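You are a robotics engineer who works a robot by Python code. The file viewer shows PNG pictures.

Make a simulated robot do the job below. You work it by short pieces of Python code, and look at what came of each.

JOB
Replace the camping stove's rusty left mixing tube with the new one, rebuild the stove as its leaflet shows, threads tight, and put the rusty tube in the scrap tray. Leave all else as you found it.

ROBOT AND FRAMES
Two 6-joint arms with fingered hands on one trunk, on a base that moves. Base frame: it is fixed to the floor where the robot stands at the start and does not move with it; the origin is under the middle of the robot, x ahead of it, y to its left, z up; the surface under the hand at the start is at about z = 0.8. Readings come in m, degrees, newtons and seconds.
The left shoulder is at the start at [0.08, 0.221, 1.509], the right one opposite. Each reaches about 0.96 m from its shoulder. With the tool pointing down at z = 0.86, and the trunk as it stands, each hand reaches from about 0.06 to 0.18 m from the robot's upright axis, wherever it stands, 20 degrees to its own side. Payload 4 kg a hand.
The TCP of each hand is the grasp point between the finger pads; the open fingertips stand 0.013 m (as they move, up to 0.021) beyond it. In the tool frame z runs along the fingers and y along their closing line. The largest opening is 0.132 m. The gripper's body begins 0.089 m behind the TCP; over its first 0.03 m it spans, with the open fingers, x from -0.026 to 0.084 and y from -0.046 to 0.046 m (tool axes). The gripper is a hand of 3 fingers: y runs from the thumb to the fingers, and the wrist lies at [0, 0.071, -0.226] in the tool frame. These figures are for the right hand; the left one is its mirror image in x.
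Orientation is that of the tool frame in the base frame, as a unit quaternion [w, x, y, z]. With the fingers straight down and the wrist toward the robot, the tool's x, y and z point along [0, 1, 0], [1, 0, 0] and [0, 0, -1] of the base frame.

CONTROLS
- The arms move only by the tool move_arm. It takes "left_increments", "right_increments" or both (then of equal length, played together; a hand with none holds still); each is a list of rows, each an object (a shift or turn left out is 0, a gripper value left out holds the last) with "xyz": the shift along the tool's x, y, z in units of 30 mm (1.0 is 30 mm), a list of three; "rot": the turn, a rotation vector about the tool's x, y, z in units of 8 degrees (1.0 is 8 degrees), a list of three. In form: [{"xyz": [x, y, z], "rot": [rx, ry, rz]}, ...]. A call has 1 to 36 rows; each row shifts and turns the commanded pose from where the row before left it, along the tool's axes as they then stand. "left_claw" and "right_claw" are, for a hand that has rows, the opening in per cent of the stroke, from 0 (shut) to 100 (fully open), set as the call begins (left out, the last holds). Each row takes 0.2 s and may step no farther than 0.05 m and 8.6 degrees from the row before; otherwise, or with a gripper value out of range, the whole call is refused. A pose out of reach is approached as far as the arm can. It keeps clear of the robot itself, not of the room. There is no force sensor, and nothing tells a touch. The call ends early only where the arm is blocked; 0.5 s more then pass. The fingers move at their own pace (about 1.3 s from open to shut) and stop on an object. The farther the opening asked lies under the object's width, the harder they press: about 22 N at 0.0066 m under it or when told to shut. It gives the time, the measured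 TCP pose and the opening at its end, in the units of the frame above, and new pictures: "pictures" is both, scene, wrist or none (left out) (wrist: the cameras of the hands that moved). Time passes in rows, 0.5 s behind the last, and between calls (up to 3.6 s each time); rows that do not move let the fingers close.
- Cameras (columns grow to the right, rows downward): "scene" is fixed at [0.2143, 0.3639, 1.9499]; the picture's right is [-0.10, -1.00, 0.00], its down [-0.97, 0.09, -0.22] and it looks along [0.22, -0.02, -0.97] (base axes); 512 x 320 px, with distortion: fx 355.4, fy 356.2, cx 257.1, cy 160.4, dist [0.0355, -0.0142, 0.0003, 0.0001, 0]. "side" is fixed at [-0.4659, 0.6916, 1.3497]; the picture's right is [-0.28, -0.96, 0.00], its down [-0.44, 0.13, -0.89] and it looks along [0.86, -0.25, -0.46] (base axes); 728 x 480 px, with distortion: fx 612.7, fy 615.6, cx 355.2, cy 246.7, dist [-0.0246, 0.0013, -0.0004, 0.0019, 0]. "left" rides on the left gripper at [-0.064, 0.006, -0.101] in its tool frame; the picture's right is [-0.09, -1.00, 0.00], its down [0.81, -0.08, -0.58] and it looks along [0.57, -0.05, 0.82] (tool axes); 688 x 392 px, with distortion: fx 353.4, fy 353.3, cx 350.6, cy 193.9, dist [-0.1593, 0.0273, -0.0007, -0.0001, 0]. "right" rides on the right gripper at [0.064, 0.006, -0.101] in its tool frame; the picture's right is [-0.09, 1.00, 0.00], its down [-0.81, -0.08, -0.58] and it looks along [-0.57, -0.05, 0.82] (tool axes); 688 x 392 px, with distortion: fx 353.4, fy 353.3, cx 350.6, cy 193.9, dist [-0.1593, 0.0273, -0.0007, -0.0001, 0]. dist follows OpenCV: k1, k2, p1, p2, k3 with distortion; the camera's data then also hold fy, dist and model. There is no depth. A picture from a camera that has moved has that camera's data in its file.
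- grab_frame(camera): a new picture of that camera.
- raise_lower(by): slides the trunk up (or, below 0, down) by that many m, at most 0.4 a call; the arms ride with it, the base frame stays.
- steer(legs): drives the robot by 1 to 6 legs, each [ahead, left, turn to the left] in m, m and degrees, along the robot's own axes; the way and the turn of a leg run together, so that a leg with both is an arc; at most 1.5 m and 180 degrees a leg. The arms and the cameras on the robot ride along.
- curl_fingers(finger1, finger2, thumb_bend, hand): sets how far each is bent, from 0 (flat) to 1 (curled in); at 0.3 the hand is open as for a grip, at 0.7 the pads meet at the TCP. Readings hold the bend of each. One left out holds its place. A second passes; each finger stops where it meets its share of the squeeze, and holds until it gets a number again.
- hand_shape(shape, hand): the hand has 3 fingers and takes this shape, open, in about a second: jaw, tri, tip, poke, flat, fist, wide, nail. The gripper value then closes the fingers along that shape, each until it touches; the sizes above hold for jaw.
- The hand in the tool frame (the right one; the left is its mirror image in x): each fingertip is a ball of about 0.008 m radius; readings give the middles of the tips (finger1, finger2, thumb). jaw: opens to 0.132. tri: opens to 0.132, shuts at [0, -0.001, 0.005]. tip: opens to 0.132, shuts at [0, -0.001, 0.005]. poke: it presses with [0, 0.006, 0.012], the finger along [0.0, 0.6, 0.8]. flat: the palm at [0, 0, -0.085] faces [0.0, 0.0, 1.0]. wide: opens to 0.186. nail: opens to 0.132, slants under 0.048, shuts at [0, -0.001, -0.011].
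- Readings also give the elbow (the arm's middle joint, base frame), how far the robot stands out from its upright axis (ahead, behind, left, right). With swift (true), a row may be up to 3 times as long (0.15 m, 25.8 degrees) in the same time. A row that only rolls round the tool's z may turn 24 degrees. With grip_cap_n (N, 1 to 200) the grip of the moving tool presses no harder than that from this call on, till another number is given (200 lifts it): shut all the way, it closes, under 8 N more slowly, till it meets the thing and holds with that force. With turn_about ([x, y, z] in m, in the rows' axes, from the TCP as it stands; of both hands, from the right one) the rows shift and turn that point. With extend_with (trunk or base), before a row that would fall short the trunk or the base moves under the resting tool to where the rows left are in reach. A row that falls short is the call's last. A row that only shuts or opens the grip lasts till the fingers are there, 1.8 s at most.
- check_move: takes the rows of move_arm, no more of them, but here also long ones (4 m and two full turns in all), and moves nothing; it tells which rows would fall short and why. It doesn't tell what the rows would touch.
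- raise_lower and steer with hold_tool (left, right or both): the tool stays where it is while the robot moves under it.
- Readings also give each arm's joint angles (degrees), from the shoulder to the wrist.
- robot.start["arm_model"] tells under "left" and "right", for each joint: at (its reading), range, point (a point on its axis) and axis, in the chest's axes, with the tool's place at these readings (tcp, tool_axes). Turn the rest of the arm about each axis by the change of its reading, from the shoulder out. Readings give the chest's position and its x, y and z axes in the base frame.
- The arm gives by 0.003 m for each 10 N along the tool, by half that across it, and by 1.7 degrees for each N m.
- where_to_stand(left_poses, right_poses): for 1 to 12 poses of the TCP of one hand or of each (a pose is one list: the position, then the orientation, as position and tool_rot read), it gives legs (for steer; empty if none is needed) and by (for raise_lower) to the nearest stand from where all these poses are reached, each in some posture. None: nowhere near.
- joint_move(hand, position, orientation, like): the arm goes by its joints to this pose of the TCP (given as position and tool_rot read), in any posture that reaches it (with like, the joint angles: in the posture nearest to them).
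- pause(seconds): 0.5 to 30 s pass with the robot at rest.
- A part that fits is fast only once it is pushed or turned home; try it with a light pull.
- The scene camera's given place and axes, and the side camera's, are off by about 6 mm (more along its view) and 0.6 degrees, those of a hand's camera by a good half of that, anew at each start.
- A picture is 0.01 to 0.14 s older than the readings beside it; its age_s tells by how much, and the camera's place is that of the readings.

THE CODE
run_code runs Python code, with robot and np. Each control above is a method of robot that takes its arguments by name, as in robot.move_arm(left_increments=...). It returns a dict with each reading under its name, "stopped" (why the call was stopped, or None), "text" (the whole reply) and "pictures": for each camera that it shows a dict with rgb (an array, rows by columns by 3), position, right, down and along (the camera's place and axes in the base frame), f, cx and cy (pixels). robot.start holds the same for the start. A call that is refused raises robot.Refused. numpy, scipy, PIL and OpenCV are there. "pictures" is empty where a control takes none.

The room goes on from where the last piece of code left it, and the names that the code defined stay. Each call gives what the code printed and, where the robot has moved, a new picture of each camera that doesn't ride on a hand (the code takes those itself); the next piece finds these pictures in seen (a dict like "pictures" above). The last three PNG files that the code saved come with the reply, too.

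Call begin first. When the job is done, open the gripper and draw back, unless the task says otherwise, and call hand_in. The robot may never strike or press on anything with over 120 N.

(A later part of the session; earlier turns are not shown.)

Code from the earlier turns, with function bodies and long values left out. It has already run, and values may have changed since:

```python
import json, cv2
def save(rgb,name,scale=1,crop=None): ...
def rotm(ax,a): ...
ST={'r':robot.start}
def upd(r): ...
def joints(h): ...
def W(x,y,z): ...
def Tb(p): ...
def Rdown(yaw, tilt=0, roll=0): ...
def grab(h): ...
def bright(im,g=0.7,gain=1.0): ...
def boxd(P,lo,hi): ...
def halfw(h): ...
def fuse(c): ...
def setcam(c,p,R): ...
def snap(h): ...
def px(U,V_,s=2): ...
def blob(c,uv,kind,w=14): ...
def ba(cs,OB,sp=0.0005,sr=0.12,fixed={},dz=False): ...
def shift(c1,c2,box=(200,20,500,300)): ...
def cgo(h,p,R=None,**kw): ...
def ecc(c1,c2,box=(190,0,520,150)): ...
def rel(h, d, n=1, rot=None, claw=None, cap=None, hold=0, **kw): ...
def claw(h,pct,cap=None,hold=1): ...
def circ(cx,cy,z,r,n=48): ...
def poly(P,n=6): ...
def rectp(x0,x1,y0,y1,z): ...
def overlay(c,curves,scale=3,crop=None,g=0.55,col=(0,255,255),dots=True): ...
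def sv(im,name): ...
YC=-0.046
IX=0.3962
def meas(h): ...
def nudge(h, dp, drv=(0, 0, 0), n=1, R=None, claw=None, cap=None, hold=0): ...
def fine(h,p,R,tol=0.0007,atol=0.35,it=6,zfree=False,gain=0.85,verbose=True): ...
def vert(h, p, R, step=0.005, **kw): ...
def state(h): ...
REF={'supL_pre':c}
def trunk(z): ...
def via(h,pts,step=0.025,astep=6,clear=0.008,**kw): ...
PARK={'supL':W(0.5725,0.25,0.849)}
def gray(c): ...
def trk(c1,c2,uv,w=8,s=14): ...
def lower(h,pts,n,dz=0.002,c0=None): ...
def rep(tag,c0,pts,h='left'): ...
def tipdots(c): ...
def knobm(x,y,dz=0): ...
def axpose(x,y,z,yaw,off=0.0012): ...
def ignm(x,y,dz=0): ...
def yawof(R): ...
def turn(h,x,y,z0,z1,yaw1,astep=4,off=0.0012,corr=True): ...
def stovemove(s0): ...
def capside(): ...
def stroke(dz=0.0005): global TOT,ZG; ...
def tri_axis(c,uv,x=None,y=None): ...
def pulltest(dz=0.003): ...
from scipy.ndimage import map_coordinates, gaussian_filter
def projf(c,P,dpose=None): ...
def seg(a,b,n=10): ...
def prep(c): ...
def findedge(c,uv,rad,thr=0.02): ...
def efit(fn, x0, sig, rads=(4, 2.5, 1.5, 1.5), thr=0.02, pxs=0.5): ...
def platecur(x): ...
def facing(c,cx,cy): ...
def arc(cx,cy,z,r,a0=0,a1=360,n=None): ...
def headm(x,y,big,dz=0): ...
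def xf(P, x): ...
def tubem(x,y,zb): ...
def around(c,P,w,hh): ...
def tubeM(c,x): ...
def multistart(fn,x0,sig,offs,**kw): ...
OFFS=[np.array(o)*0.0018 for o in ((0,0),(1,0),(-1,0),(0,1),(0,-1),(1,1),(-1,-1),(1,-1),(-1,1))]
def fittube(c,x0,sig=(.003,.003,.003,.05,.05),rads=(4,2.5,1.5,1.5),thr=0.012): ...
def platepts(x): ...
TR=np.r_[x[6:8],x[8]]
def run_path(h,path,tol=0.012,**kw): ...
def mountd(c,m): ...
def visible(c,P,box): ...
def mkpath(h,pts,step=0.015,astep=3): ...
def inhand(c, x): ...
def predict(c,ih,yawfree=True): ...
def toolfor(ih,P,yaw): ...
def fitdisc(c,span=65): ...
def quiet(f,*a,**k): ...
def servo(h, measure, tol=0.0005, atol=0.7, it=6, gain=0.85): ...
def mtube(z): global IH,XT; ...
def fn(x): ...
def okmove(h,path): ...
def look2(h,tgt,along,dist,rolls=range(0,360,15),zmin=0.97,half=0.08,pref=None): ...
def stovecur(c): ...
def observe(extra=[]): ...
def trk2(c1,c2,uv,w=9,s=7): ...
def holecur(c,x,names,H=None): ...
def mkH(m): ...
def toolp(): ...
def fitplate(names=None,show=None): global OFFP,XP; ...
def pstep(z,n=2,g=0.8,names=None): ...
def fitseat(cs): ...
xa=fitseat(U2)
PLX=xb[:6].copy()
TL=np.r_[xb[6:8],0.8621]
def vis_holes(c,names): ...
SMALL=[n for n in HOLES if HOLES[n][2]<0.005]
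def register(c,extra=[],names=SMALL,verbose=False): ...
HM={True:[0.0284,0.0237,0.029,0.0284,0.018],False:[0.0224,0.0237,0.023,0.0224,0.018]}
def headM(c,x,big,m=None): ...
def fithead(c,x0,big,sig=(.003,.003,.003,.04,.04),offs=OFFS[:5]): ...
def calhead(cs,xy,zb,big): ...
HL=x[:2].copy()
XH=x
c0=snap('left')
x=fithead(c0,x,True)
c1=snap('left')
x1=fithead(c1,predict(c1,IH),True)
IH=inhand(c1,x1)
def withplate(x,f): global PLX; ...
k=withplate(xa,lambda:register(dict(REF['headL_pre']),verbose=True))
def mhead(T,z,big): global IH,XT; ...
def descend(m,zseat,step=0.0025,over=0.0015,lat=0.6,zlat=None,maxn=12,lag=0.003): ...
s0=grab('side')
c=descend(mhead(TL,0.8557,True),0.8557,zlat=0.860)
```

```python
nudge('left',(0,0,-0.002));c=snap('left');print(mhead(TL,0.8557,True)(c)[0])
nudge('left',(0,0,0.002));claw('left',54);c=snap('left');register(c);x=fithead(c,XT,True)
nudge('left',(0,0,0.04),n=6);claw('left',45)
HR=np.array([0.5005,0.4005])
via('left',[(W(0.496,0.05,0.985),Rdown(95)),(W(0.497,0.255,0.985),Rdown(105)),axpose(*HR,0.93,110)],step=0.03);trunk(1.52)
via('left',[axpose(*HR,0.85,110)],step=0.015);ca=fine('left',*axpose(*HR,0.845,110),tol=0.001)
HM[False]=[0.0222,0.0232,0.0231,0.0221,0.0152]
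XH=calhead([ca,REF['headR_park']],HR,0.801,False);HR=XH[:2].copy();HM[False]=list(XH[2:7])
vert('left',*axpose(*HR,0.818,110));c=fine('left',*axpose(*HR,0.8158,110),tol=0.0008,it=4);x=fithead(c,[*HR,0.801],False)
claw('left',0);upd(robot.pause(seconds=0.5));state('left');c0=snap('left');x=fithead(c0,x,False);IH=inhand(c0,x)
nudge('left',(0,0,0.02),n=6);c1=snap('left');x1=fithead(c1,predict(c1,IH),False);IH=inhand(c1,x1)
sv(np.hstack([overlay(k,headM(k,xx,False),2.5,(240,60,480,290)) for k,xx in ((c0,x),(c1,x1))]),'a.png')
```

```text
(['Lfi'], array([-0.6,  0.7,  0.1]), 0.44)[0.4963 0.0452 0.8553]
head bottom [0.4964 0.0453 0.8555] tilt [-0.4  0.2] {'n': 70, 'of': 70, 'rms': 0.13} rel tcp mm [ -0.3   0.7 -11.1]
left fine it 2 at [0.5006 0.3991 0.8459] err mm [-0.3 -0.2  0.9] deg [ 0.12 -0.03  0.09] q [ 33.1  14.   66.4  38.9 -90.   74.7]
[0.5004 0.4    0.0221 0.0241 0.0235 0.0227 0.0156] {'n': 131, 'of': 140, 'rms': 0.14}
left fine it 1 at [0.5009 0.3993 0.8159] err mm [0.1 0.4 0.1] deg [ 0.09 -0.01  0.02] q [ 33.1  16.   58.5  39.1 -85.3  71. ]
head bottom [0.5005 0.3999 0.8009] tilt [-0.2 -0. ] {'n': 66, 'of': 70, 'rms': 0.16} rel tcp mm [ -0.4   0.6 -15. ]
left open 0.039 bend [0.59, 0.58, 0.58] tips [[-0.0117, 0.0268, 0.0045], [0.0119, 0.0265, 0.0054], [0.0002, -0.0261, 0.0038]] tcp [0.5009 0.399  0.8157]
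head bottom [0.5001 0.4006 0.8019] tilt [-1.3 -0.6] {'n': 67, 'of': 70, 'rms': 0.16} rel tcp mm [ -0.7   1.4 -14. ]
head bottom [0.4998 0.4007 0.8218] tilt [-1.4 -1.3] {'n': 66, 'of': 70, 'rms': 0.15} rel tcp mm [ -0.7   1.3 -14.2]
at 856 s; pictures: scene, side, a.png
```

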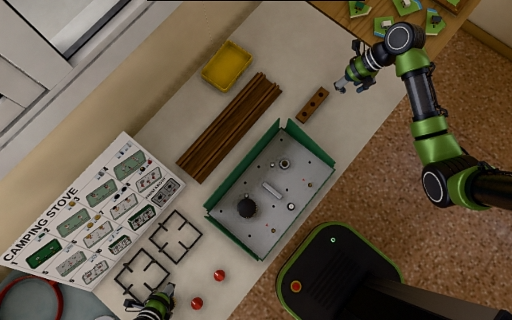

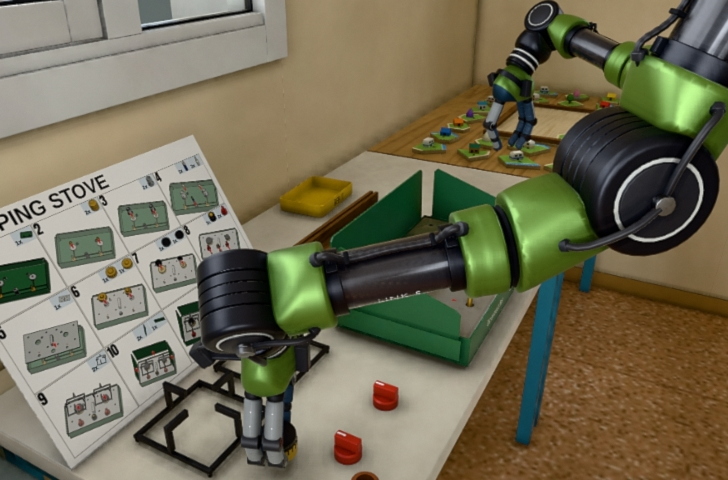

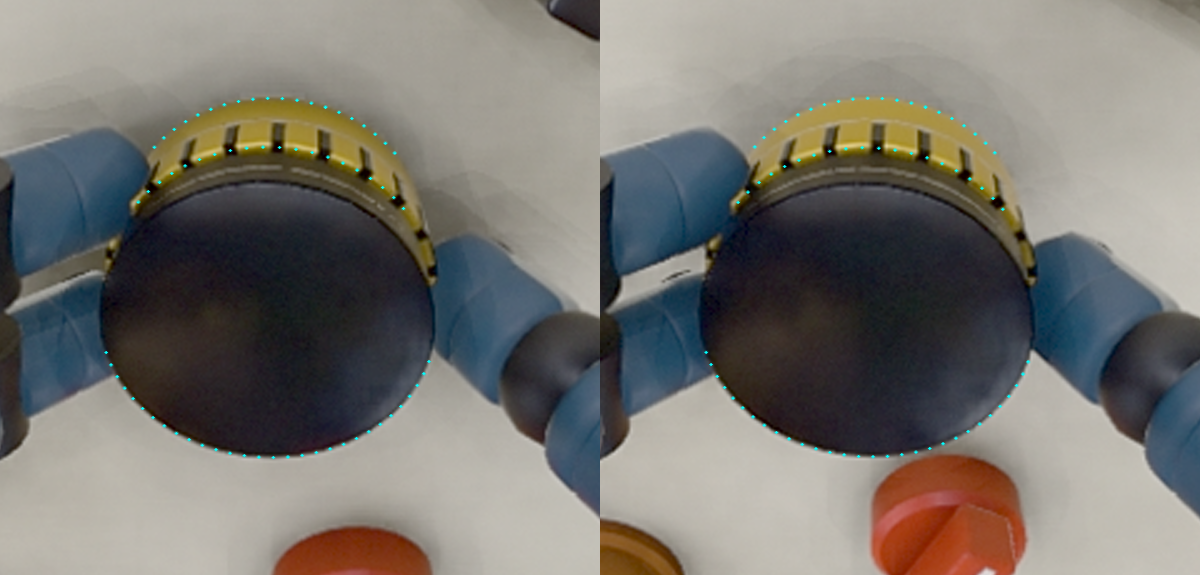

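```python
k=withplate(xa,lambda:register(dict(REF['headR_pre']),verbose=True));SEATR=fithead(k,[0.4952,-0.1367,0.855],False)
via('left',[(W(0.5,0.398,0.90),Rdown(110))],step=0.015);trunk(1.583)
via('left',[(W(0.497,0.255,0.985),Rdown(110)),(W(0.495,-0.05,0.985),Rdown(110)),toolfor(IH,[*TR[:2],0.94],110),toolfor(IH,[*TR[:2],0.88],110)],step=0.018)
c=servo('left',mhead(TR,0.879,False),tol=0.001,it=2)
nudge('left',(0,0,0.867-XT[2]),n=4);c=servo('left',mhead(TR,0.8665,False),tol=0.0006)
sv(overlay(c,headM(c,XT,False)+holecur(c,PLX,SMALL+['Rel']),2,(150,0,560,300)),'a.png')
```

```text
(['Lfi', 'Rfo'], array([-0.2, -0.1, -0.6]), 0.55)
head bottom [ 0.4948 -0.1365  0.854 ] tilt [-0.9 -0.7] {'n': 69, 'of': 70, 'rms': 0.26} rel tcp mm [ -0.2   0.9 -11.8]
    (['Lfi', 'Rfo'], array([ 0. , -0.2, -0.8]), 0.35)  servo 0 part [ 0.4958 -0.1368  0.8808] err mm [-0.6  0.1 -1.8] deg [0.4 0.4 0. ]
    (['Lfi', 'Rfo'], array([-0.1,  0.3, -0.1]), 0.6)  servo 1 part [ 0.4954 -0.1368  0.8799] err mm [-0.2  0.1 -0.9] deg [-1.1 -0.8  0. ]
    (['Lfi', 'Rfo'], array([ 0.4,  0. , -0.5]), 0.42)  servo 2 part [ 0.495  -0.1365  0.8789] err mm [ 0.2 -0.2  0.1] deg [0.3 0.7 0. ]
    (['Lfi', 'Rfo'], array([ 0.4,  0.3, -0.1]), 0.58)  servo 0 part [ 0.4946 -0.1369  0.8661] err mm [0.6 0.2 0.4] deg [0.3 0.3 0. ]
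    (['Lfi', 'Rfo'], array([ 0.3,  0.4, -0.4]), 0.49)  servo 1 part [ 0.4944 -0.1365  0.8656] err mm [ 0.8 -0.2  0.9] deg [-0. -0.  0.]
    (['Lfi', 'Rfo'], array([-0.3,  0.4, -0.6]), 0.57)  servo 2 part [ 0.4964 -0.1371  0.8666] err mm [-1.2  0.4 -0.1] deg [-0.1 -0.   0. ]
    (['Lfi', 'Rfo'], array([ 0.2, -0.2, -0.4]), 0.52)  servo 3 part [ 0.496  -0.1368  0.8663] err mm [-0.8  0.   0.2] deg [ 0. -0.  0.]
    (['Lfi', 'Rfo'], array([ 0.2, -0.6, -0.4]), 0.5)  servo 4 part [ 0.4941 -0.1364  0.8669] err mm [ 1.1 -0.3 -0.4] deg [-0.1 -0.1  0. ]
    (['Lfi', 'Rfo'], array([-1. ,  0.1, -0.2]), 0.51)  servo 5 part [ 0.4945 -0.1372  0.8666] err mm [ 0.6  0.4 -0.1] deg [0.3 0.4 0. ]
    (['Lfi', 'Rfo'], array([-0.7,  0.2, -0.2]), 0.64)  servo 6 part [ 0.4944 -0.1366  0.8663] err mm [ 0.7 -0.2  0.2] deg [-0.  0.  0.]
at 873 s; pictures: scene, side, a.png
```

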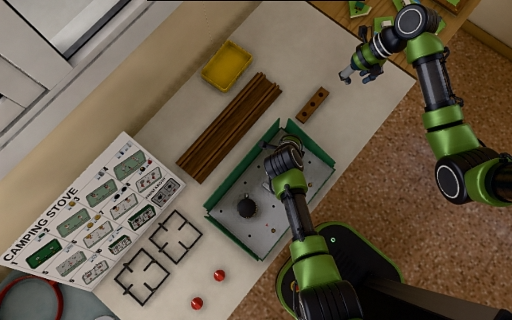

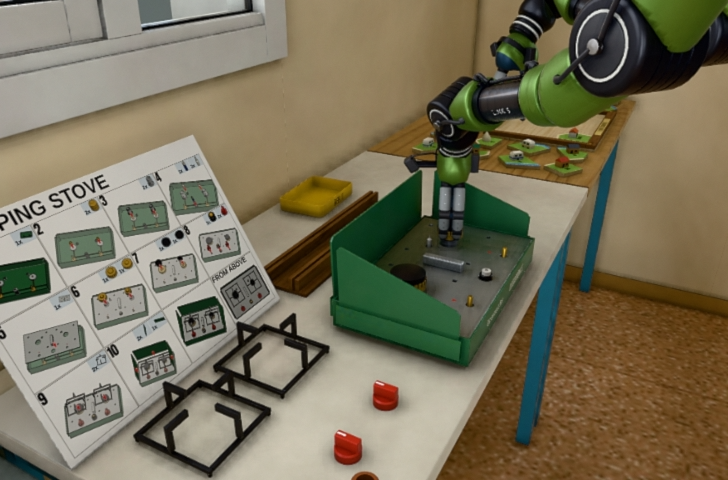

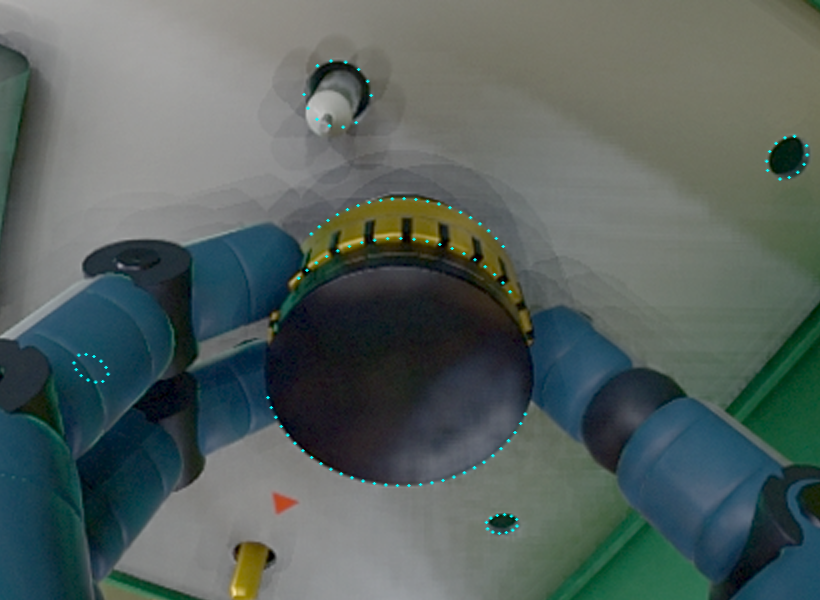

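```python
s0=grab('side')
c=descend(mhead(TR,0.854,False),0.854,zlat=0.860,over=0.0025);print(stovemove(s0))
sv(np.hstack([overlay(k,[],2,(200,20,520,290)) for k in (REF['headR_grip'],c)]),'a.png')
```

```text
(['Lfi', 'Rfo'], array([-0. ,  0.1, -0.8]), 0.57) cmd 0.8638 part [ 0.4949 -0.1372  0.8637] err [0.3 0.5] [3.  0.5 0. ] open 0.0388
    (['Lfi', 'Rfo'], array([-0.2, -0.1,  0. ]), 0.48) cmd 0.8613 part [ 0.4942 -0.1363  0.8618] err [ 1.  -0.4] [ 1.1 -3.   0. ] open 0.0388
    (['Lfi'], array([ 0.1, -0.3, -0.8]), 0.54) cmd 0.8588 part [ 0.4955 -0.1363  0.8589] err [-0.3 -0.4] [-0.1  0.1  0. ] open 0.0388
    (['Lfi', 'Rfo'], array([ 0.1, -0.1, -0.2]), 0.42) cmd 0.8563 part [ 0.496  -0.1367  0.8564] err [-0.9 -0.1] [-0.5 -0.3  0. ] open 0.0388
    (['Lfi', 'Rfo'], array([-0.2,  0.3, -0.4]), 0.53) cmd 0.8538 part [ 0.4962 -0.1367  0.8547] err [-1.1 -0.1] [-0.1  0.   0. ] open 0.0388
    (['Lfi', 'Rfo'], array([-0.1, -0.5, -0. ]), 0.52) cmd 0.8515 part [ 0.4958 -0.1366  0.8545] err [-0.6 -0.1] [ 0.2 -0.   0. ] open 0.0391
[array([0.1, 0.2]), array([-0., -0.])]
at 877 s; pictures: scene, side, a.png
```

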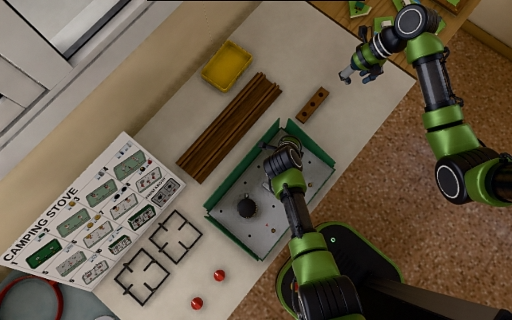

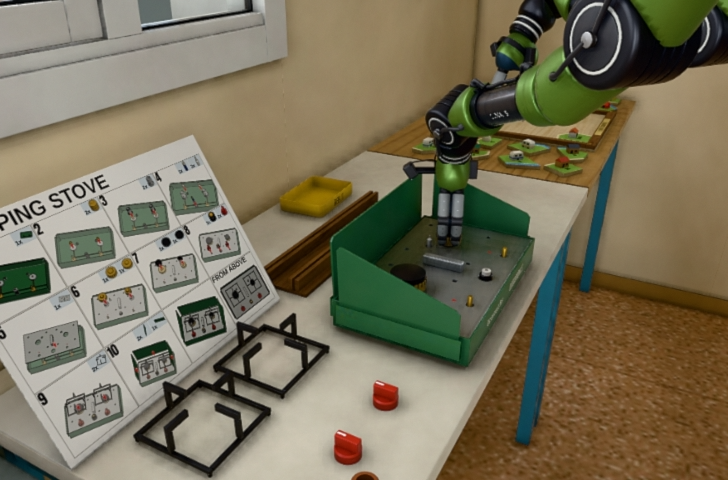

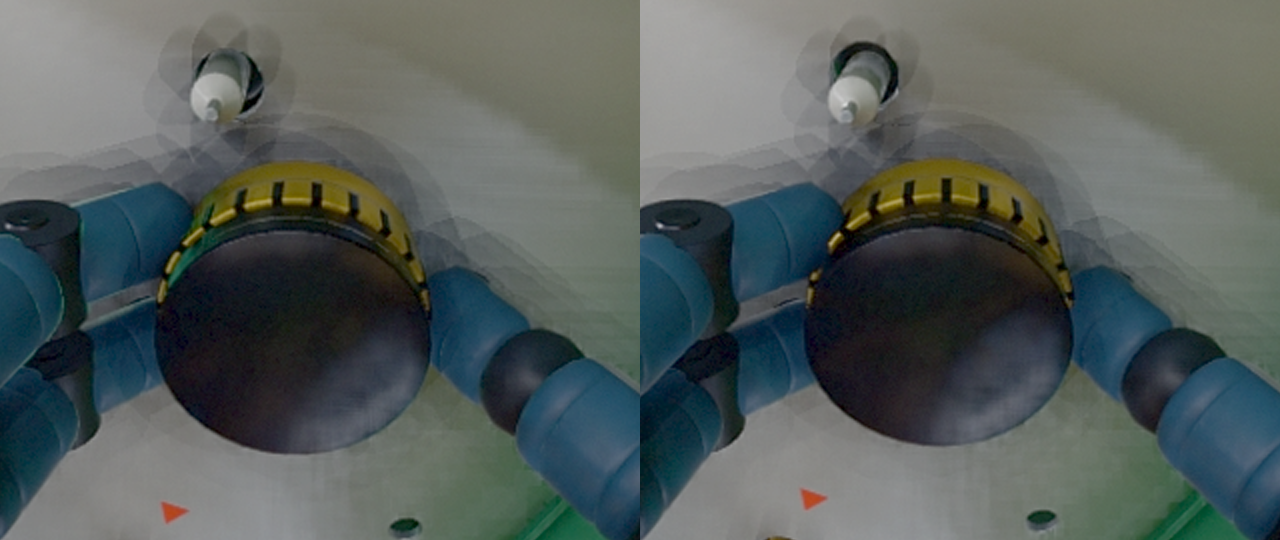

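```python
nudge('left',(0,0,0.002));claw('left',45);c=snap('left');register(c);x=fithead(c,XT,False)
nudge('left',(0,0,0.04),n=6);claw('left',36)
IC=Tb(PARK['ign']+Rdown(130)[:,1]*0.0012)[:2];print(IC)
via('left',[(W(0.495,-0.05,0.98),Rdown(110)),(W(0.46,0.255,0.98),Rdown(120)),axpose(*IC,0.90,130),axpose(*IC,0.855,130)],step=0.03)
ca=fine('left',*axpose(*IC,0.85,130),tol=0.001)
IM=[0.0152,0.0088,0.0225,0.0152,0.017]
def ignM(c,x,m=None):
    rb,ry,zy,rt,zt=m if m is not None else IM;a=facing(c,x[0],x[1])
    return [xf(P,np.r_[x[:5],0]) for P in (arc(0,0,0,rb,a-45,a+55,16),arc(0,0,zy,ry,a+75,a+285,24),arc(0,0,zt,rt,a+125,a+235,16),arc(0,0,zy-0.0022,ry,a-60,a+60,14))]
def calign(cs,xy,zb):
    def fn(x): return [(c,P,x[7+6*i:13+6*i]) for i,c in enumerate(cs) for P in ignM(c,np.r_[x[0],x[1],zb,0,0],x[2:7])]
    x,info=multistart(fn,np.r_[xy,IM,np.zeros(6*len(cs))],[.002,.002,.0005,.0005,.001,.0005,.001]+([.0005]*3+[.002]*3)*len(cs),OFFS[:5],rads=(3,2,1.3,1.3),thr=0.012);print(x[:7],info);return x
XH=calign([ca,REF['ign_park']],IC,0.801);IC=XH[:2].copy();IM=list(XH[2:7])
def fitign(c,x0,sig=(.003,.003,.003,.04,.04),offs=OFFS[:5]):
    x,info=multistart(lambda x:[(c,P,None) for P in ignM(c,x)],np.r_[x0,0,0][:5],sig,offs,rads=(3,2,1.3,1.3),thr=0.012)
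    print('cap bottom',x[:3],'tilt',np.degrees(x[3:]).round(1),info,'rel tcp mm',((x[:3]-Tb(c['ftp']))*1000).round(1));return x
vert('left',*axpose(*IC,0.8185,130));c=fine('left',*axpose(*IC,0.8175,130),tol=0.0008,it=4);x=fitign(c,[*IC,0.801])
sv(overlay(c,ignM(c,x),4,(280,90,420,240)),'a.png')
k=withplate(xa,lambda:register(dict(REF['ign_pre']),verbose=True));SEATI=fitign(k,[IX,YC,0.849])
k=withplate(xa,lambda:register(dict(REF['ign_free']),verbose=True));FREEI=fitign(k,[IX,YC,0.8555])
```

```text
head bottom [ 0.4962 -0.1366  0.8547] tilt [-0.8 -0.2] {'n': 69, 'of': 70, 'rms': 0.15} rel tcp mm [ -0.5   0.5 -13. ]
[0.4326 0.4507]
left fine it 3 at [0.4327 0.4494 0.8508] err mm [-0.7 -0.4  0.8] deg [0.1  0.   0.18] q [ 44.2   9.1  63.   41.  -78.   76.1]
[0.4334 0.4506 0.0156 0.0081 0.0243 0.0151 0.0201] {'n': 140, 'of': 140, 'rms': 0.15}
left fine it 3 at [0.4342 0.4494 0.818 ] err mm [ 0.1 -0.3  0.5] deg [0.19 0.11 0.12] q [ 44.   12.9  51.5  42.3 -72.2  70.9]
cap bottom [0.4336 0.4498 0.8015] tilt [0.1 0.1] {'n': 70, 'of': 70, 'rms': 0.11} rel tcp mm [ -0.7   0.4 -16.5]
cap bottom [ 0.3972 -0.0475  0.85  ] tilt [-0.  -0.2] {'n': 70, 'of': 70, 'rms': 0.13} rel tcp mm [  2.    0.8 -15.4]
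(['Rfi'], array([-1.1,  0.7, -0.1]), 0.32)
cap bottom [ 0.3973 -0.0453  0.8567] tilt [-0.8 -0.5] {'n': 69, 'of': 70, 'rms': 0.13} rel tcp mm [ -0.4   1.4 -16.4]
at 892 s; pictures: scene, side, a.png
```

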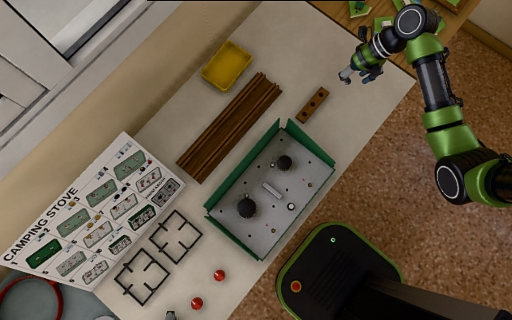

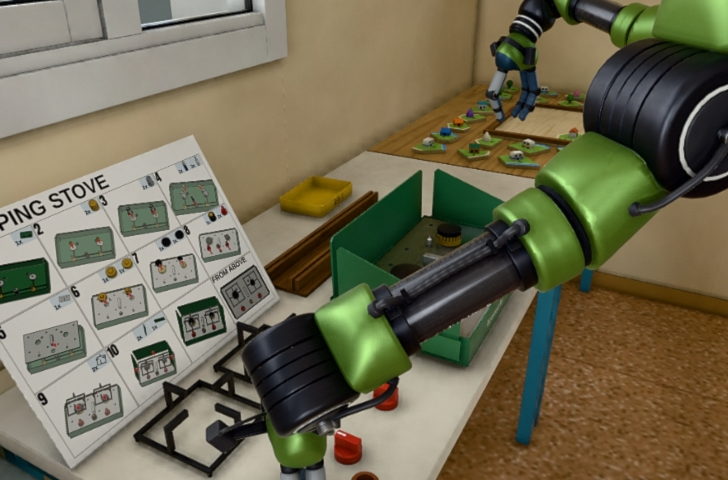

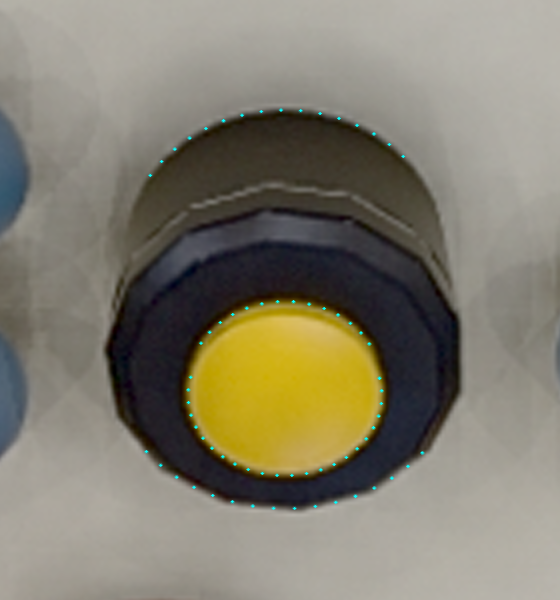

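```python
claw('left',0);upd(robot.pause(seconds=0.5));state('left');c0=snap('left');x=fitign(c0,x);IH=inhand(c0,x)
nudge('left',(0,0,0.02),n=5);c1=snap('left');x1=fitign(c1,predict(c1,IH));IH=inhand(c1,x1)
IG=np.array([0.3968,-0.0459])
via('left',[(W(0.434,0.44,0.91),Rdown(130)),(W(0.42,0.25,0.965),Rdown(130)),(W(0.405,0.05,0.965),Rdown(128)),toolfor(IH,[*IG,0.92],128),toolfor(IH,[*IG,0.88],128)],step=0.02)
def mign(z):
    def m(c):
        global IH,XT
        register(c);x=quiet(fitign,c,predict(c,IH));IH=inhand(c,x);XT=x;print('   ',c['reg'],end='')
        return x[:3],np.r_[IG-x[:2],z-x[2]],np.r_[-np.degrees(x[3:5]),0]
    return m
c=servo('left',mign(0.879),tol=0.001,it=2)
nudge('left',(0,0,0.868-XT[2]),n=4);c=servo('left',mign(0.8675),tol=0.0006,it=4);print(joints('left'))
sv(overlay(c,ignM(c,XT)+holecur(c,PLX,SMALL+['ign']),2,(130,0,560,300)),'a.png')
```

```text
left open 0.0237 bend [0.64, 0.65, 0.62] tips [[-0.0114, 0.0167, 0.0045], [0.0122, 0.0164, 0.0048], [0.0, -0.0197, 0.0029]] tcp [0.4358 0.4492 0.8167]
cap bottom [0.4349 0.4493 0.8021] tilt [-2.8 -1. ] {'n': 70, 'of': 70, 'rms': 0.12} rel tcp mm [ -0.    0.3 -14.6]
cap bottom [0.4351 0.452  0.8225] tilt [-2.8 -1. ] {'n': 70, 'of': 70, 'rms': 0.12} rel tcp mm [  0.    0.3 -14.6]
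    (['Rfi'], array([-0.2,  0.5,  0. ]), 0.75)  servo 0 part [ 0.3948 -0.0488  0.8821] err mm [ 2.   2.9 -3.1] deg [-2.   0.2  0. ]
    (['Rfi'], array([-0.4, -0.2,  0.3]), 0.69)  servo 1 part [ 0.3973 -0.0447  0.8805] err mm [-0.5 -1.2 -1.5] deg [-1.6  0.1  0. ]
    (['Rfi'], array([-0.2,  1.2, -0. ]), 0.55)  servo 2 part [ 0.3971 -0.0457  0.8789] err mm [-0.3 -0.2  0.1] deg [-0.3  0.   0. ]
    (['Rfi'], array([-1.2, -0. ,  0.1]), 0.35)  servo 0 part [ 0.3971 -0.0459  0.8665] err mm [-0.3 -0.   1. ] deg [0.1 0.3 0. ]
[-36.8  -3.6  83.4  14.1 -42.3 159.2]
at 906 s; pictures: scene, side, a.png
```

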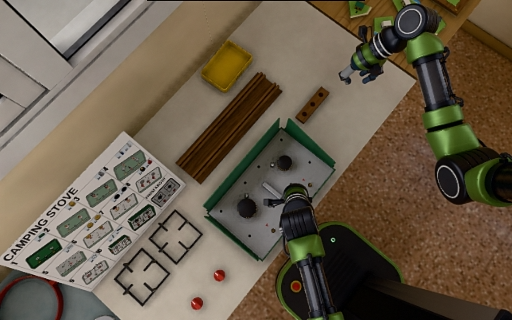

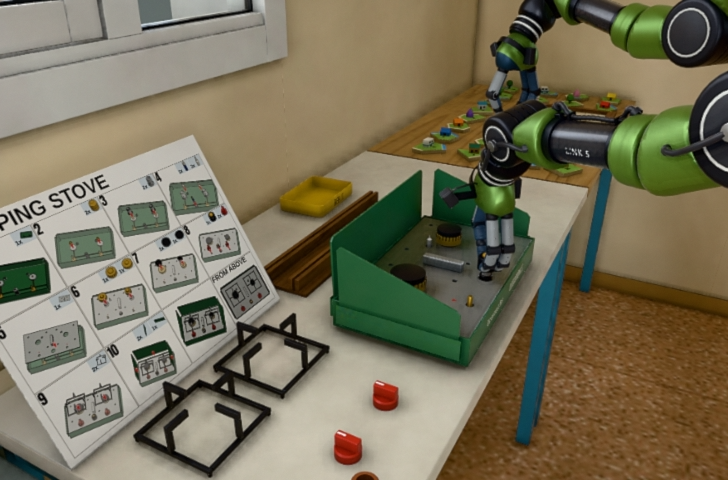

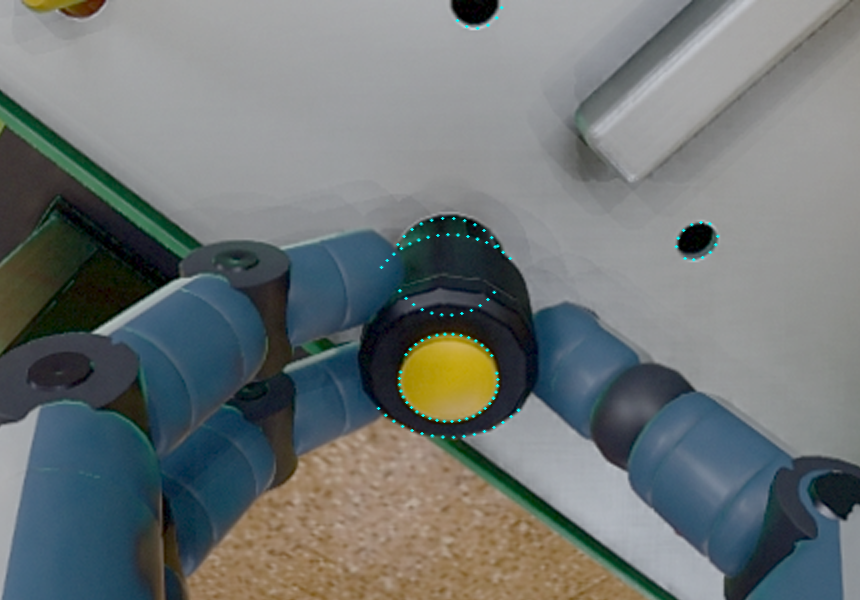

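```python
print('hand tilt',np.degrees(np.cross([0,0,-1],Tb(c['ftR'][:,2]))).round(1),'yaw',yawof(c['ftR']),np.round(blob(c1,(347,188),'yellow',34),1),np.round(blob(c,(347,188),'yellow',34),1))
s0=grab('side')
c=descend(mign(0.8555),0.8555,zlat=0.858,over=0.002);print(stovemove(s0))
sv(np.hstack([overlay(k,[],2,(200,20,520,290)) for k in (REF['ign_free'],c)]),'a.png')
```

```text
hand tilt [-0.1  1.2  0. ] yaw 128.13547077543873 [349.1 187.7] [353.9 188.5]
    (['Rfi'], array([-0.6,  0.1,  0.1]), 0.4) cmd 0.8640 part [ 0.3968 -0.046   0.8652] err [0.  0.1] [0.  0.1 0. ] open 0.0231
    (['Rfi'], array([-0.3,  0.1,  0.1]), 0.31) cmd 0.8615 part [ 0.3968 -0.0453  0.8639] err [-0.  -0.6] [0.1 0.3 0. ] open 0.0231
    (['Rfi'], array([-1.1,  0.2, -0. ]), 0.32) cmd 0.8590 part [ 0.3969 -0.0463  0.8607] err [-0.1  0.4] [-0.3  0.   0. ] open 0.0231
    (['Rfi'], array([-0.6,  0.6, -0.1]), 0.4) cmd 0.8565 part [ 0.3962 -0.0468  0.8573] err [0.6 0.9] [-0.2 -0.2  0. ] open 0.0231
    (['Rfi'], array([-1.2,  1. , -0.1]), 0.27) cmd 0.8540 part [ 0.3965 -0.0463  0.8568] err [0.3 0.4] [-0.1 -0.   0. ] open 0.0232
    (['Rfi'], array([ 0.1,  0.9, -0.2]), 0.35) cmd 0.8535 part [ 0.3966 -0.045   0.854 ] err [ 0.2 -0.9] [ 0.  -0.1  0. ] open 0.0238
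[array([ 0.1, -0.3]), array([-0.,  0.])]
at 910 s; pictures: scene, side, a.png
```

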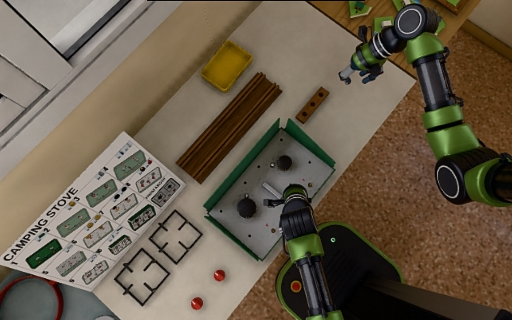

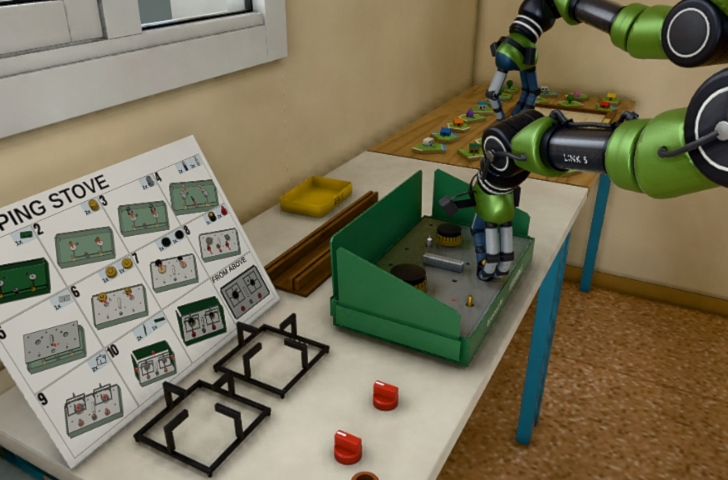

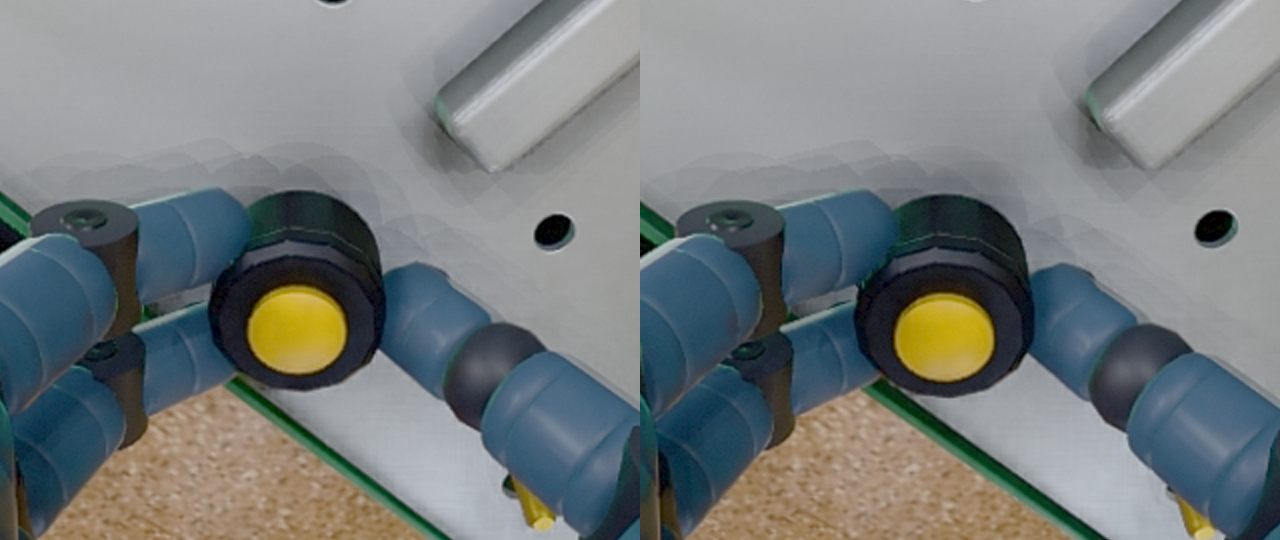

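```python
def spin(ang,dz=0.0,astep=4,axis=None):
    c=snap('left');register(c);pm,Rm_=c['ftp'],c['ftR'];A=W(*(IG if axis is None else axis),0);n=int(np.ceil(abs(ang)/astep));path=[]
    for i in range(1,n+1):
        Rz=rotm([0,0,1],np.radians(ang*i/n));path.append((A+Rz@(pm-A)+[0,0,dz*i/n],Rz@Rm_))
    run_path('left',path,start=(pm,Rm_));c=snap('left');o,e,a=quiet(mign(0.85),c)
    print('yaw %.1f (aim %.1f)'%(yawof(c['ftR']),yawof(path[-1][1])),'cap',o,np.round(-a[:2],1),'tcp',Tb(c['ftp']),'open',ST['r']['left_opening'],c['reg'][0]);return c
nudge('left',(0,0,-0.0015));c=snap('left');print(mign(0.85)(c)[0])
ca=spin(-28,-0.0001);cb=spin(-28,-0.0001);cc=spin(-27,-0.0002);print(stovemove(s0))
nudge('left',(0,0,0.0015));a,b=pulltest(0.003)
sv(np.hstack([overlay(k,[],3.4,(300,105,400,228),g=0.4) for k in (c,ca,cb,cc)]),'a.png')
```

```text
(['Rfi'], array([ 0.1,  0.9, -0.2]), 0.35)[ 0.3966 -0.045   0.854 ]
yaw 99.7 (aim 100.1) cap [ 0.3971 -0.0444  0.8544] [ 0.3 -0. ] tcp [ 0.3966 -0.0453  0.8687] open 0.0233 ['Rfi']
yaw 71.9 (aim 71.7) cap [ 0.3969 -0.0459  0.8548] [-0.2 -0.1] tcp [ 0.3964 -0.0462  0.8693] open 0.0233 ['Lfi']
yaw 44.9 (aim 44.9) cap [ 0.3972 -0.0464  0.8535] [ 0.1 -0.4] tcp [ 0.3964 -0.0465  0.8678] open 0.0232 none
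[array([ 0.1, -0.1]), array([-0.,  0.])]
pull: tcp dz 0.7 blob [-0.1 -0.9] stove [array([ 0.1, -0.1]), array([-0.,  0.])] q [-30.4  10.1  65.   38.  -87.3  70.8] [-30.5   9.9  65.3  38.  -87.5  70.9]
at 918 s; pictures: scene, side, a.png
```

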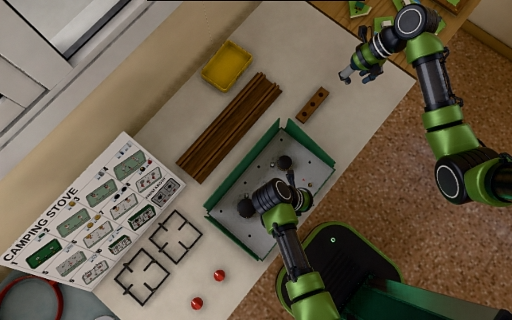

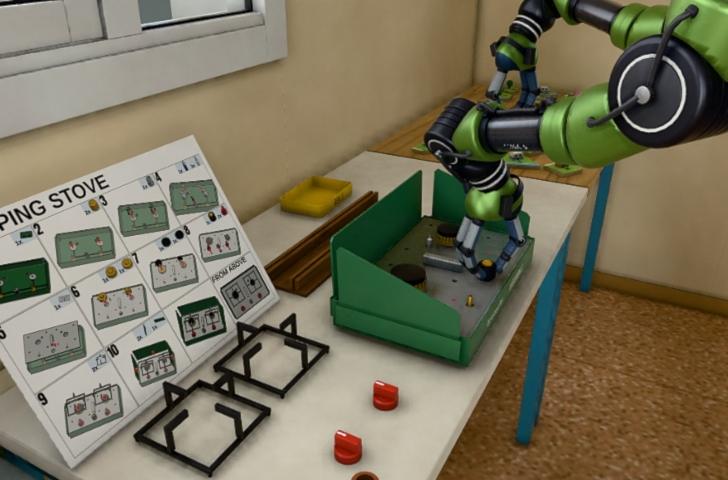

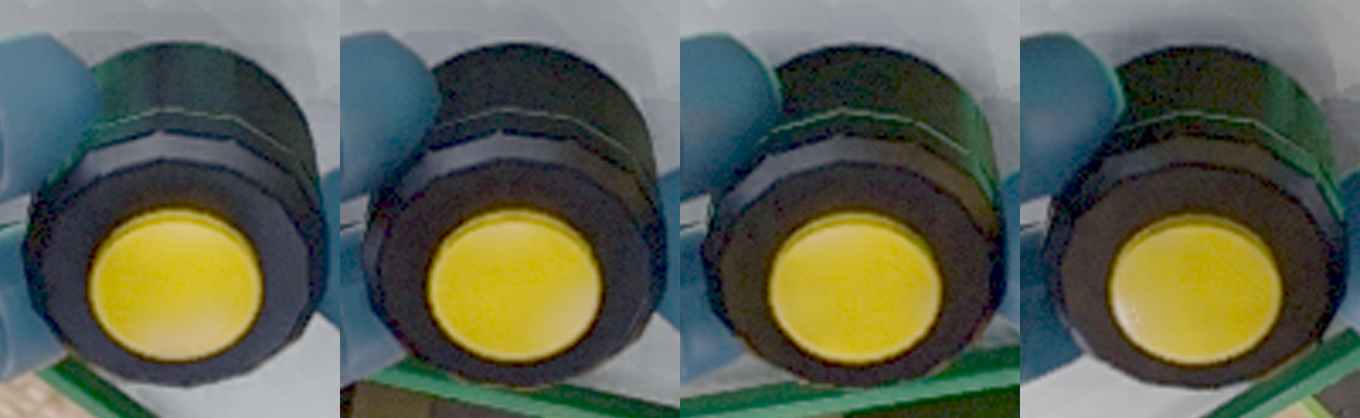

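```python
nudge('left',(0,0,-0.003),n=2)
def facets(c,x,ns=(14,),ret=False):
    a=facing(c,x[0],x[1]);im=prep(c).mean(2);A=np.arange(-62,62.1,1.0)+a;rs=np.linspace(0.0112,0.0158,47)
    P=np.stack([np.cos(np.radians(A))[:,None]*rs,np.sin(np.radians(A))[:,None]*rs,np.full((len(A),len(rs)),0.0218)],-1).reshape(-1,3)
    out=[];Z={n:0 for n in ns};imgs=[]
    for off in (0,180):
        Pp=P*[1 if off==0 else -1,1 if off==0 else -1,1];uv=projf(c,xf(Pp+([0,0,-0.0017] if off else 0),np.r_[x[:5],0])+(Pp*[0.12,0.12,0] if off else 0))
        g=map_coordinates(im,[uv[:,1],uv[:,0]],order=3,mode='nearest').reshape(len(A),len(rs));imgs.append(g)
    if ret: return imgs,A
k=cc;x=quiet(fitign,k,predict(k,IH));
def unwrap(c,x,z=0.021):
    A=np.radians(np.arange(0,360,0.5));rs=np.linspace(0.011,0.019,60)
    P=np.stack([np.cos(A)[None]*rs[:,None],np.sin(A)[None]*rs[:,None],np.full((len(rs),len(A)),z)],-1).reshape(-1,3);uv=projf(c,xf(P,np.r_[x[:5],0]))
    return map_coordinates((np.asarray(c['rgb']).mean(2)/255.)**0.4,[uv[:,1],uv[:,0]],order=3,mode='nearest').reshape(len(rs),len(A))
rows=[]
for k in (c,ca,cb,cc,REF['ign_pre']):
    x=quiet(fitign,k,Tb(k['ftp'])+[0.0005,0.001,-0.015]);g=unwrap(k,x);rows.append(np.clip((g-0.25)*2.2,0,1)*255);rows.append(np.full((3,720),255))
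save(np.vstack(rows).astype(np.uint8),'a.png',1.9)
```

```text
at 919 s; pictures: scene, side, a.png
```

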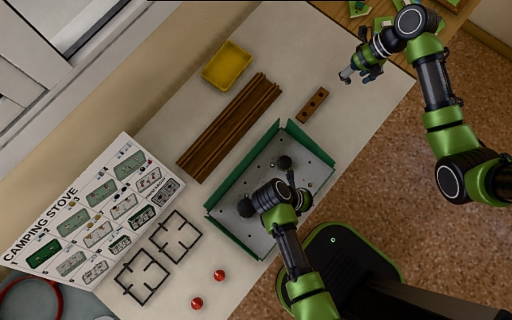

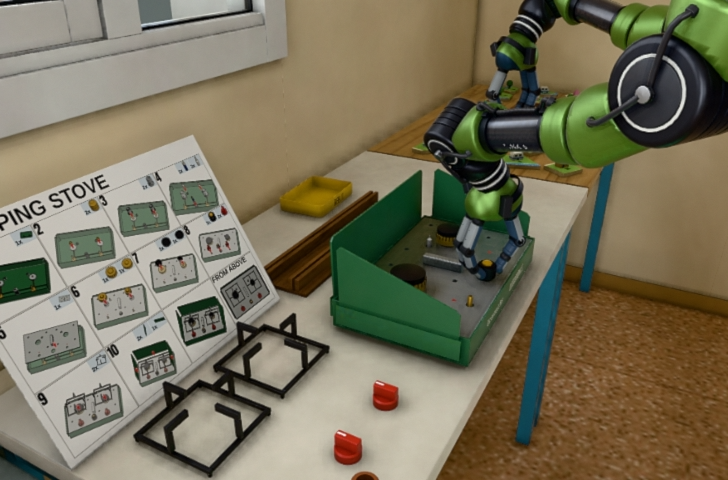

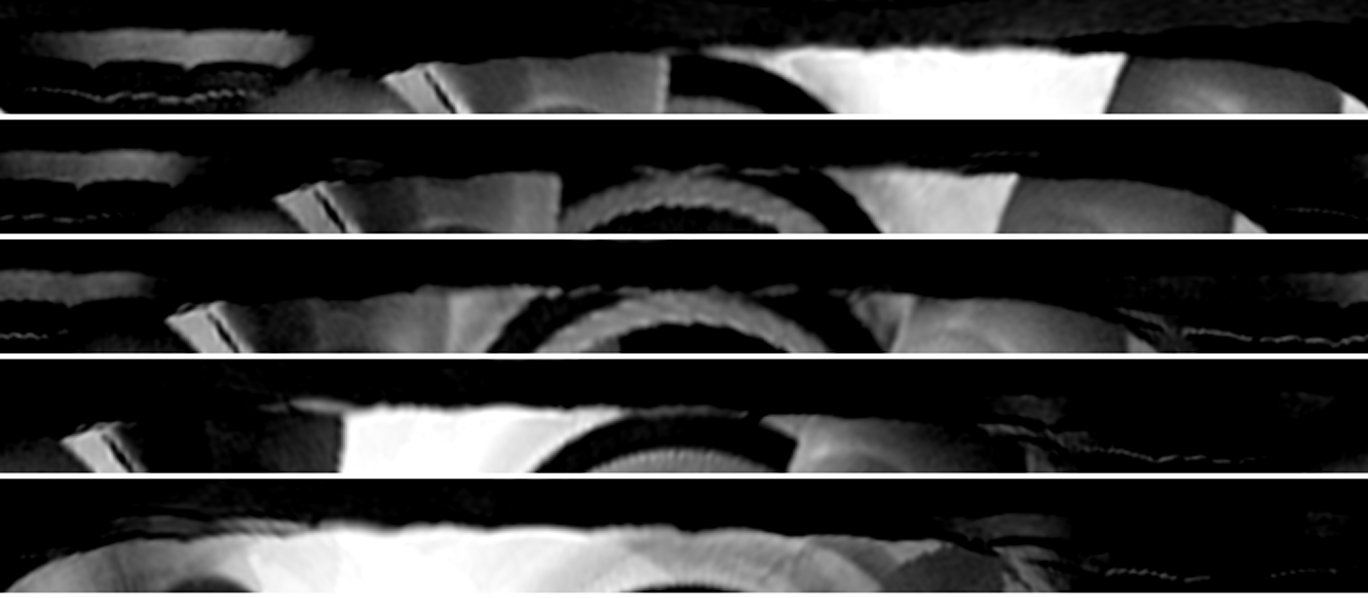

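```python
TOT2=83;ZG=0.8695
def cwstroke(yaw1=45,mid=88):
    global TOT2,ZG
    claw('left',31);print('after',TOT2,'side',capside(),'stove',stovemove(s0))
    quiet(turn,'left',*IG,ZG,ZG,130,astep=6);fine('left',*axpose(*IG,ZG,130),tol=0.0009,it=3,verbose=False)
    claw('left',0);a=snap('left');quiet(turn,'left',*IG,ZG,ZG-0.0002,mid);b=turn('left',*IG,ZG-0.0002,ZG-0.0004,yaw1);ZG=max(ZG-0.00035,0.8657);TOT2+=130-yaw1
    return a,b
for k in range(5): a,b=cwstroke()
sv(np.hstack([overlay(k,[],4,(300,105,400,228),g=0.4) for k in (a,b)]),'a.png')
```

```text
after 83 side [486.79 262.59] stove [array([ 0., -0.]), array([ 0., -0.])]
yaw 45.3 err [ 0.1  0.3 -0.2] z 0.8689 open 0.0239
after 168 side [486.75 262.78] stove [array([ 0.1, -0.1]), array([-0. ,  0.1])]
yaw 44.8 err [ 0.2  0.1 -1.4] z 0.8673 open 0.023
after 253 side [486.79 263.01] stove [array([ 0.1, -0.1]), array([-0.,  0.])]
yaw 45.0 err [-0.1  0.5 -0.3] z 0.8681 open 0.0232
after 338 side [486.78 263.21] stove [array([ 0.1, -0.2]), array([ 0., -0.])]
yaw 45.2 err [-0.5  0.2 -0.2] z 0.8679 open 0.0237
after 423 side [486.72 263.37] stove [array([ 0. , -0.1]), array([-0.,  0.])]
yaw 45.3 err [-0.7 -0.8 -1.7] z 0.8660 open 0.0244
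at 982 s; pictures: scene, side, a.png
```

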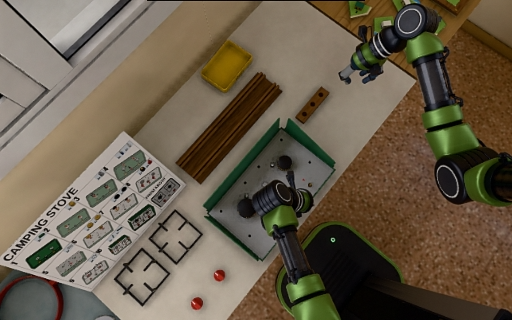

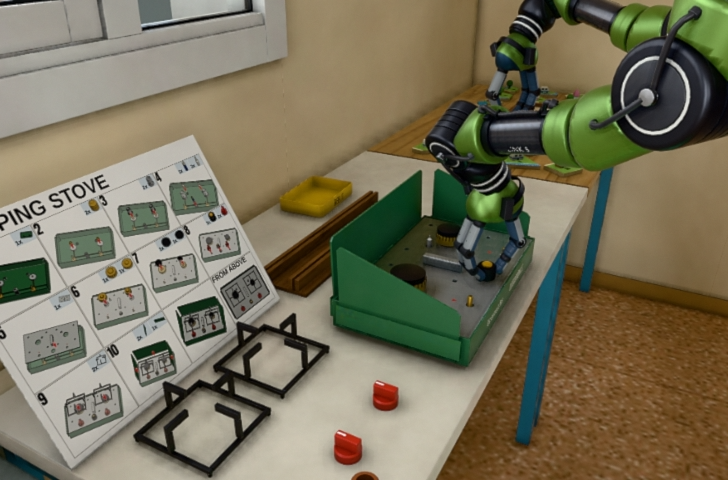

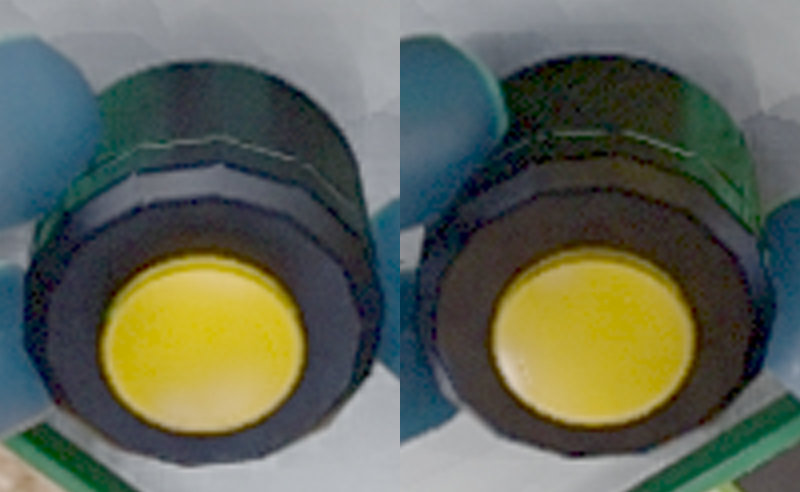

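```python
for k in range(5): a,b=cwstroke()
claw('left',31);print('after',TOT2,'side',capside(),'stove',stovemove(s0))
```

```text
after 508 side [486.7  263.63] stove [array([ 0.1, -0.1]), array([-0.,  0.])]
yaw 44.8 err [-0.7  0.5 -0.5] z 0.8669 open 0.023
after 593 side [486.58 263.74] stove [array([ 0.1, -0.1]), array([-0.,  0.])]
yaw 44.8 err [-0.5  0.9 -0.7] z 0.8663 open 0.0236
after 678 side [486.5  264.01] stove [array([ 0. , -0.1]), array([-0.,  0.])]
yaw 44.9 err [-0.3 -0.4 -0.1] z 0.8666 open 0.0234
after 763 side [486.52 264.18] stove [array([ 0., -0.]), array([-0.,  0.])]
yaw 45.0 err [-0.7 -0.3  0.5] z 0.8668 open 0.0223
after 848 side [486.57 264.4 ] stove [array([ 0.1, -0. ]), array([-0.,  0.])]
yaw 45.0 err [-1.1  0.1 -1.1] z 0.8649 open 0.0232
after 933 side [486.63 264.7 ] stove [array([ 0.1, -0.1]), array([-0.,  0.])]
at 1047 s; pictures: scene, side
```

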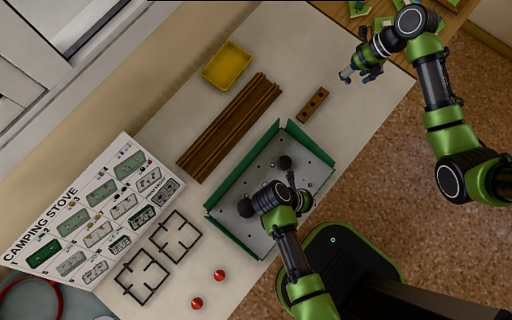

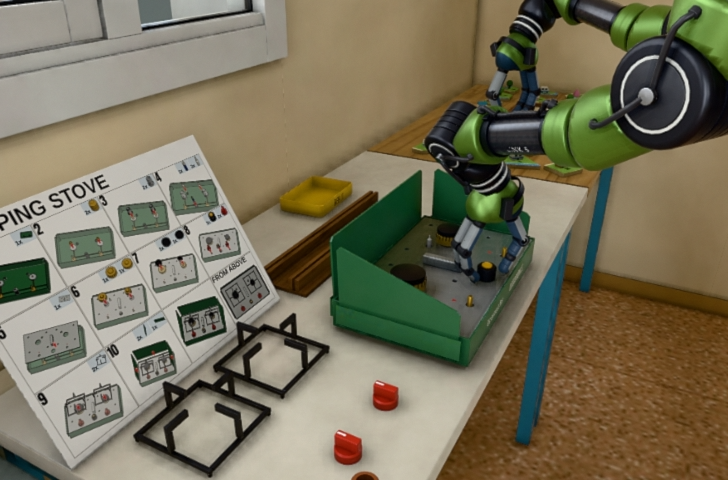

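```python
def capcrop(c,s=3.0):
    u,v=blob(c,(350,187),'yellow',34);M=np.array([[s,0,-(u-48)*s],[0,s,-(v-68)*s]]);im=cv2.warpAffine(bright(c['rgb'],0.33),M,(int(96*s),int(62*s)),flags=cv2.INTER_CUBIC)
    im[:,int(48*s)][:8]=(255,0,0);return im
def finestroke(yaws):
    global TOT2
    quiet(turn,'left',*IG,ZG,ZG,130,astep=6);fine('left',*axpose(*IG,ZG,130),tol=0.0008,it=3,verbose=False)
    claw('left',0);upd(robot.pause(seconds=0.5));cs=[snap('left')];y0=130
    for y in yaws:
        cs.append(turn('left',*IG,ZG,ZG,y,astep=2.5,corr=False));TOT2+=y0-y;y0=y;m=stovemove(s0)
        if np.abs(m).max()>0.6: print('stove moved',m);break
    print(stovemove(s0),TOT2)
    ims=[capcrop(k,2.7) for k in cs];ims+=[ims[0]*0]*(-len(ims)%5)
    sv(np.vstack([np.hstack(ims[i:i+5]) for i in range(0,len(ims),5)]),'a.png');return cs
ZG=0.8658
cs=finestroke([120,110,100,90,80,70,60,52,45])
```

```text
yaw 120.3 err [-0.7  0.2  0.3] z 0.8650 open 0.0229
yaw 109.8 err [ 0.1 -1.1  0.1] z 0.8651 open 0.0227
yaw 100.1 err [-0.2  0.5  0.7] z 0.8658 open 0.0227
yaw 90.0 err [-0.5 -0.2  0.3] z 0.8661 open 0.0226
yaw 80.1 err [ 0.3 -0.8 -0.4] z 0.8657 open 0.0224
yaw 69.8 err [ 1.3  0.9 -1.1] z 0.8647 open 0.0228
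yaw 59.9 err [-0.4 -1.2  0.8] z 0.8654 open 0.0228
yaw 51.9 err [-0.4  0.8  0.5] z 0.8660 open 0.0228
yaw 45.4 err [-0.6 -0.3 -0.9] z 0.8650 open 0.0224
[array([ 0.1, -0.1]), array([-0.,  0.])] 1018
at 1066 s; pictures: scene, side, a.png
```

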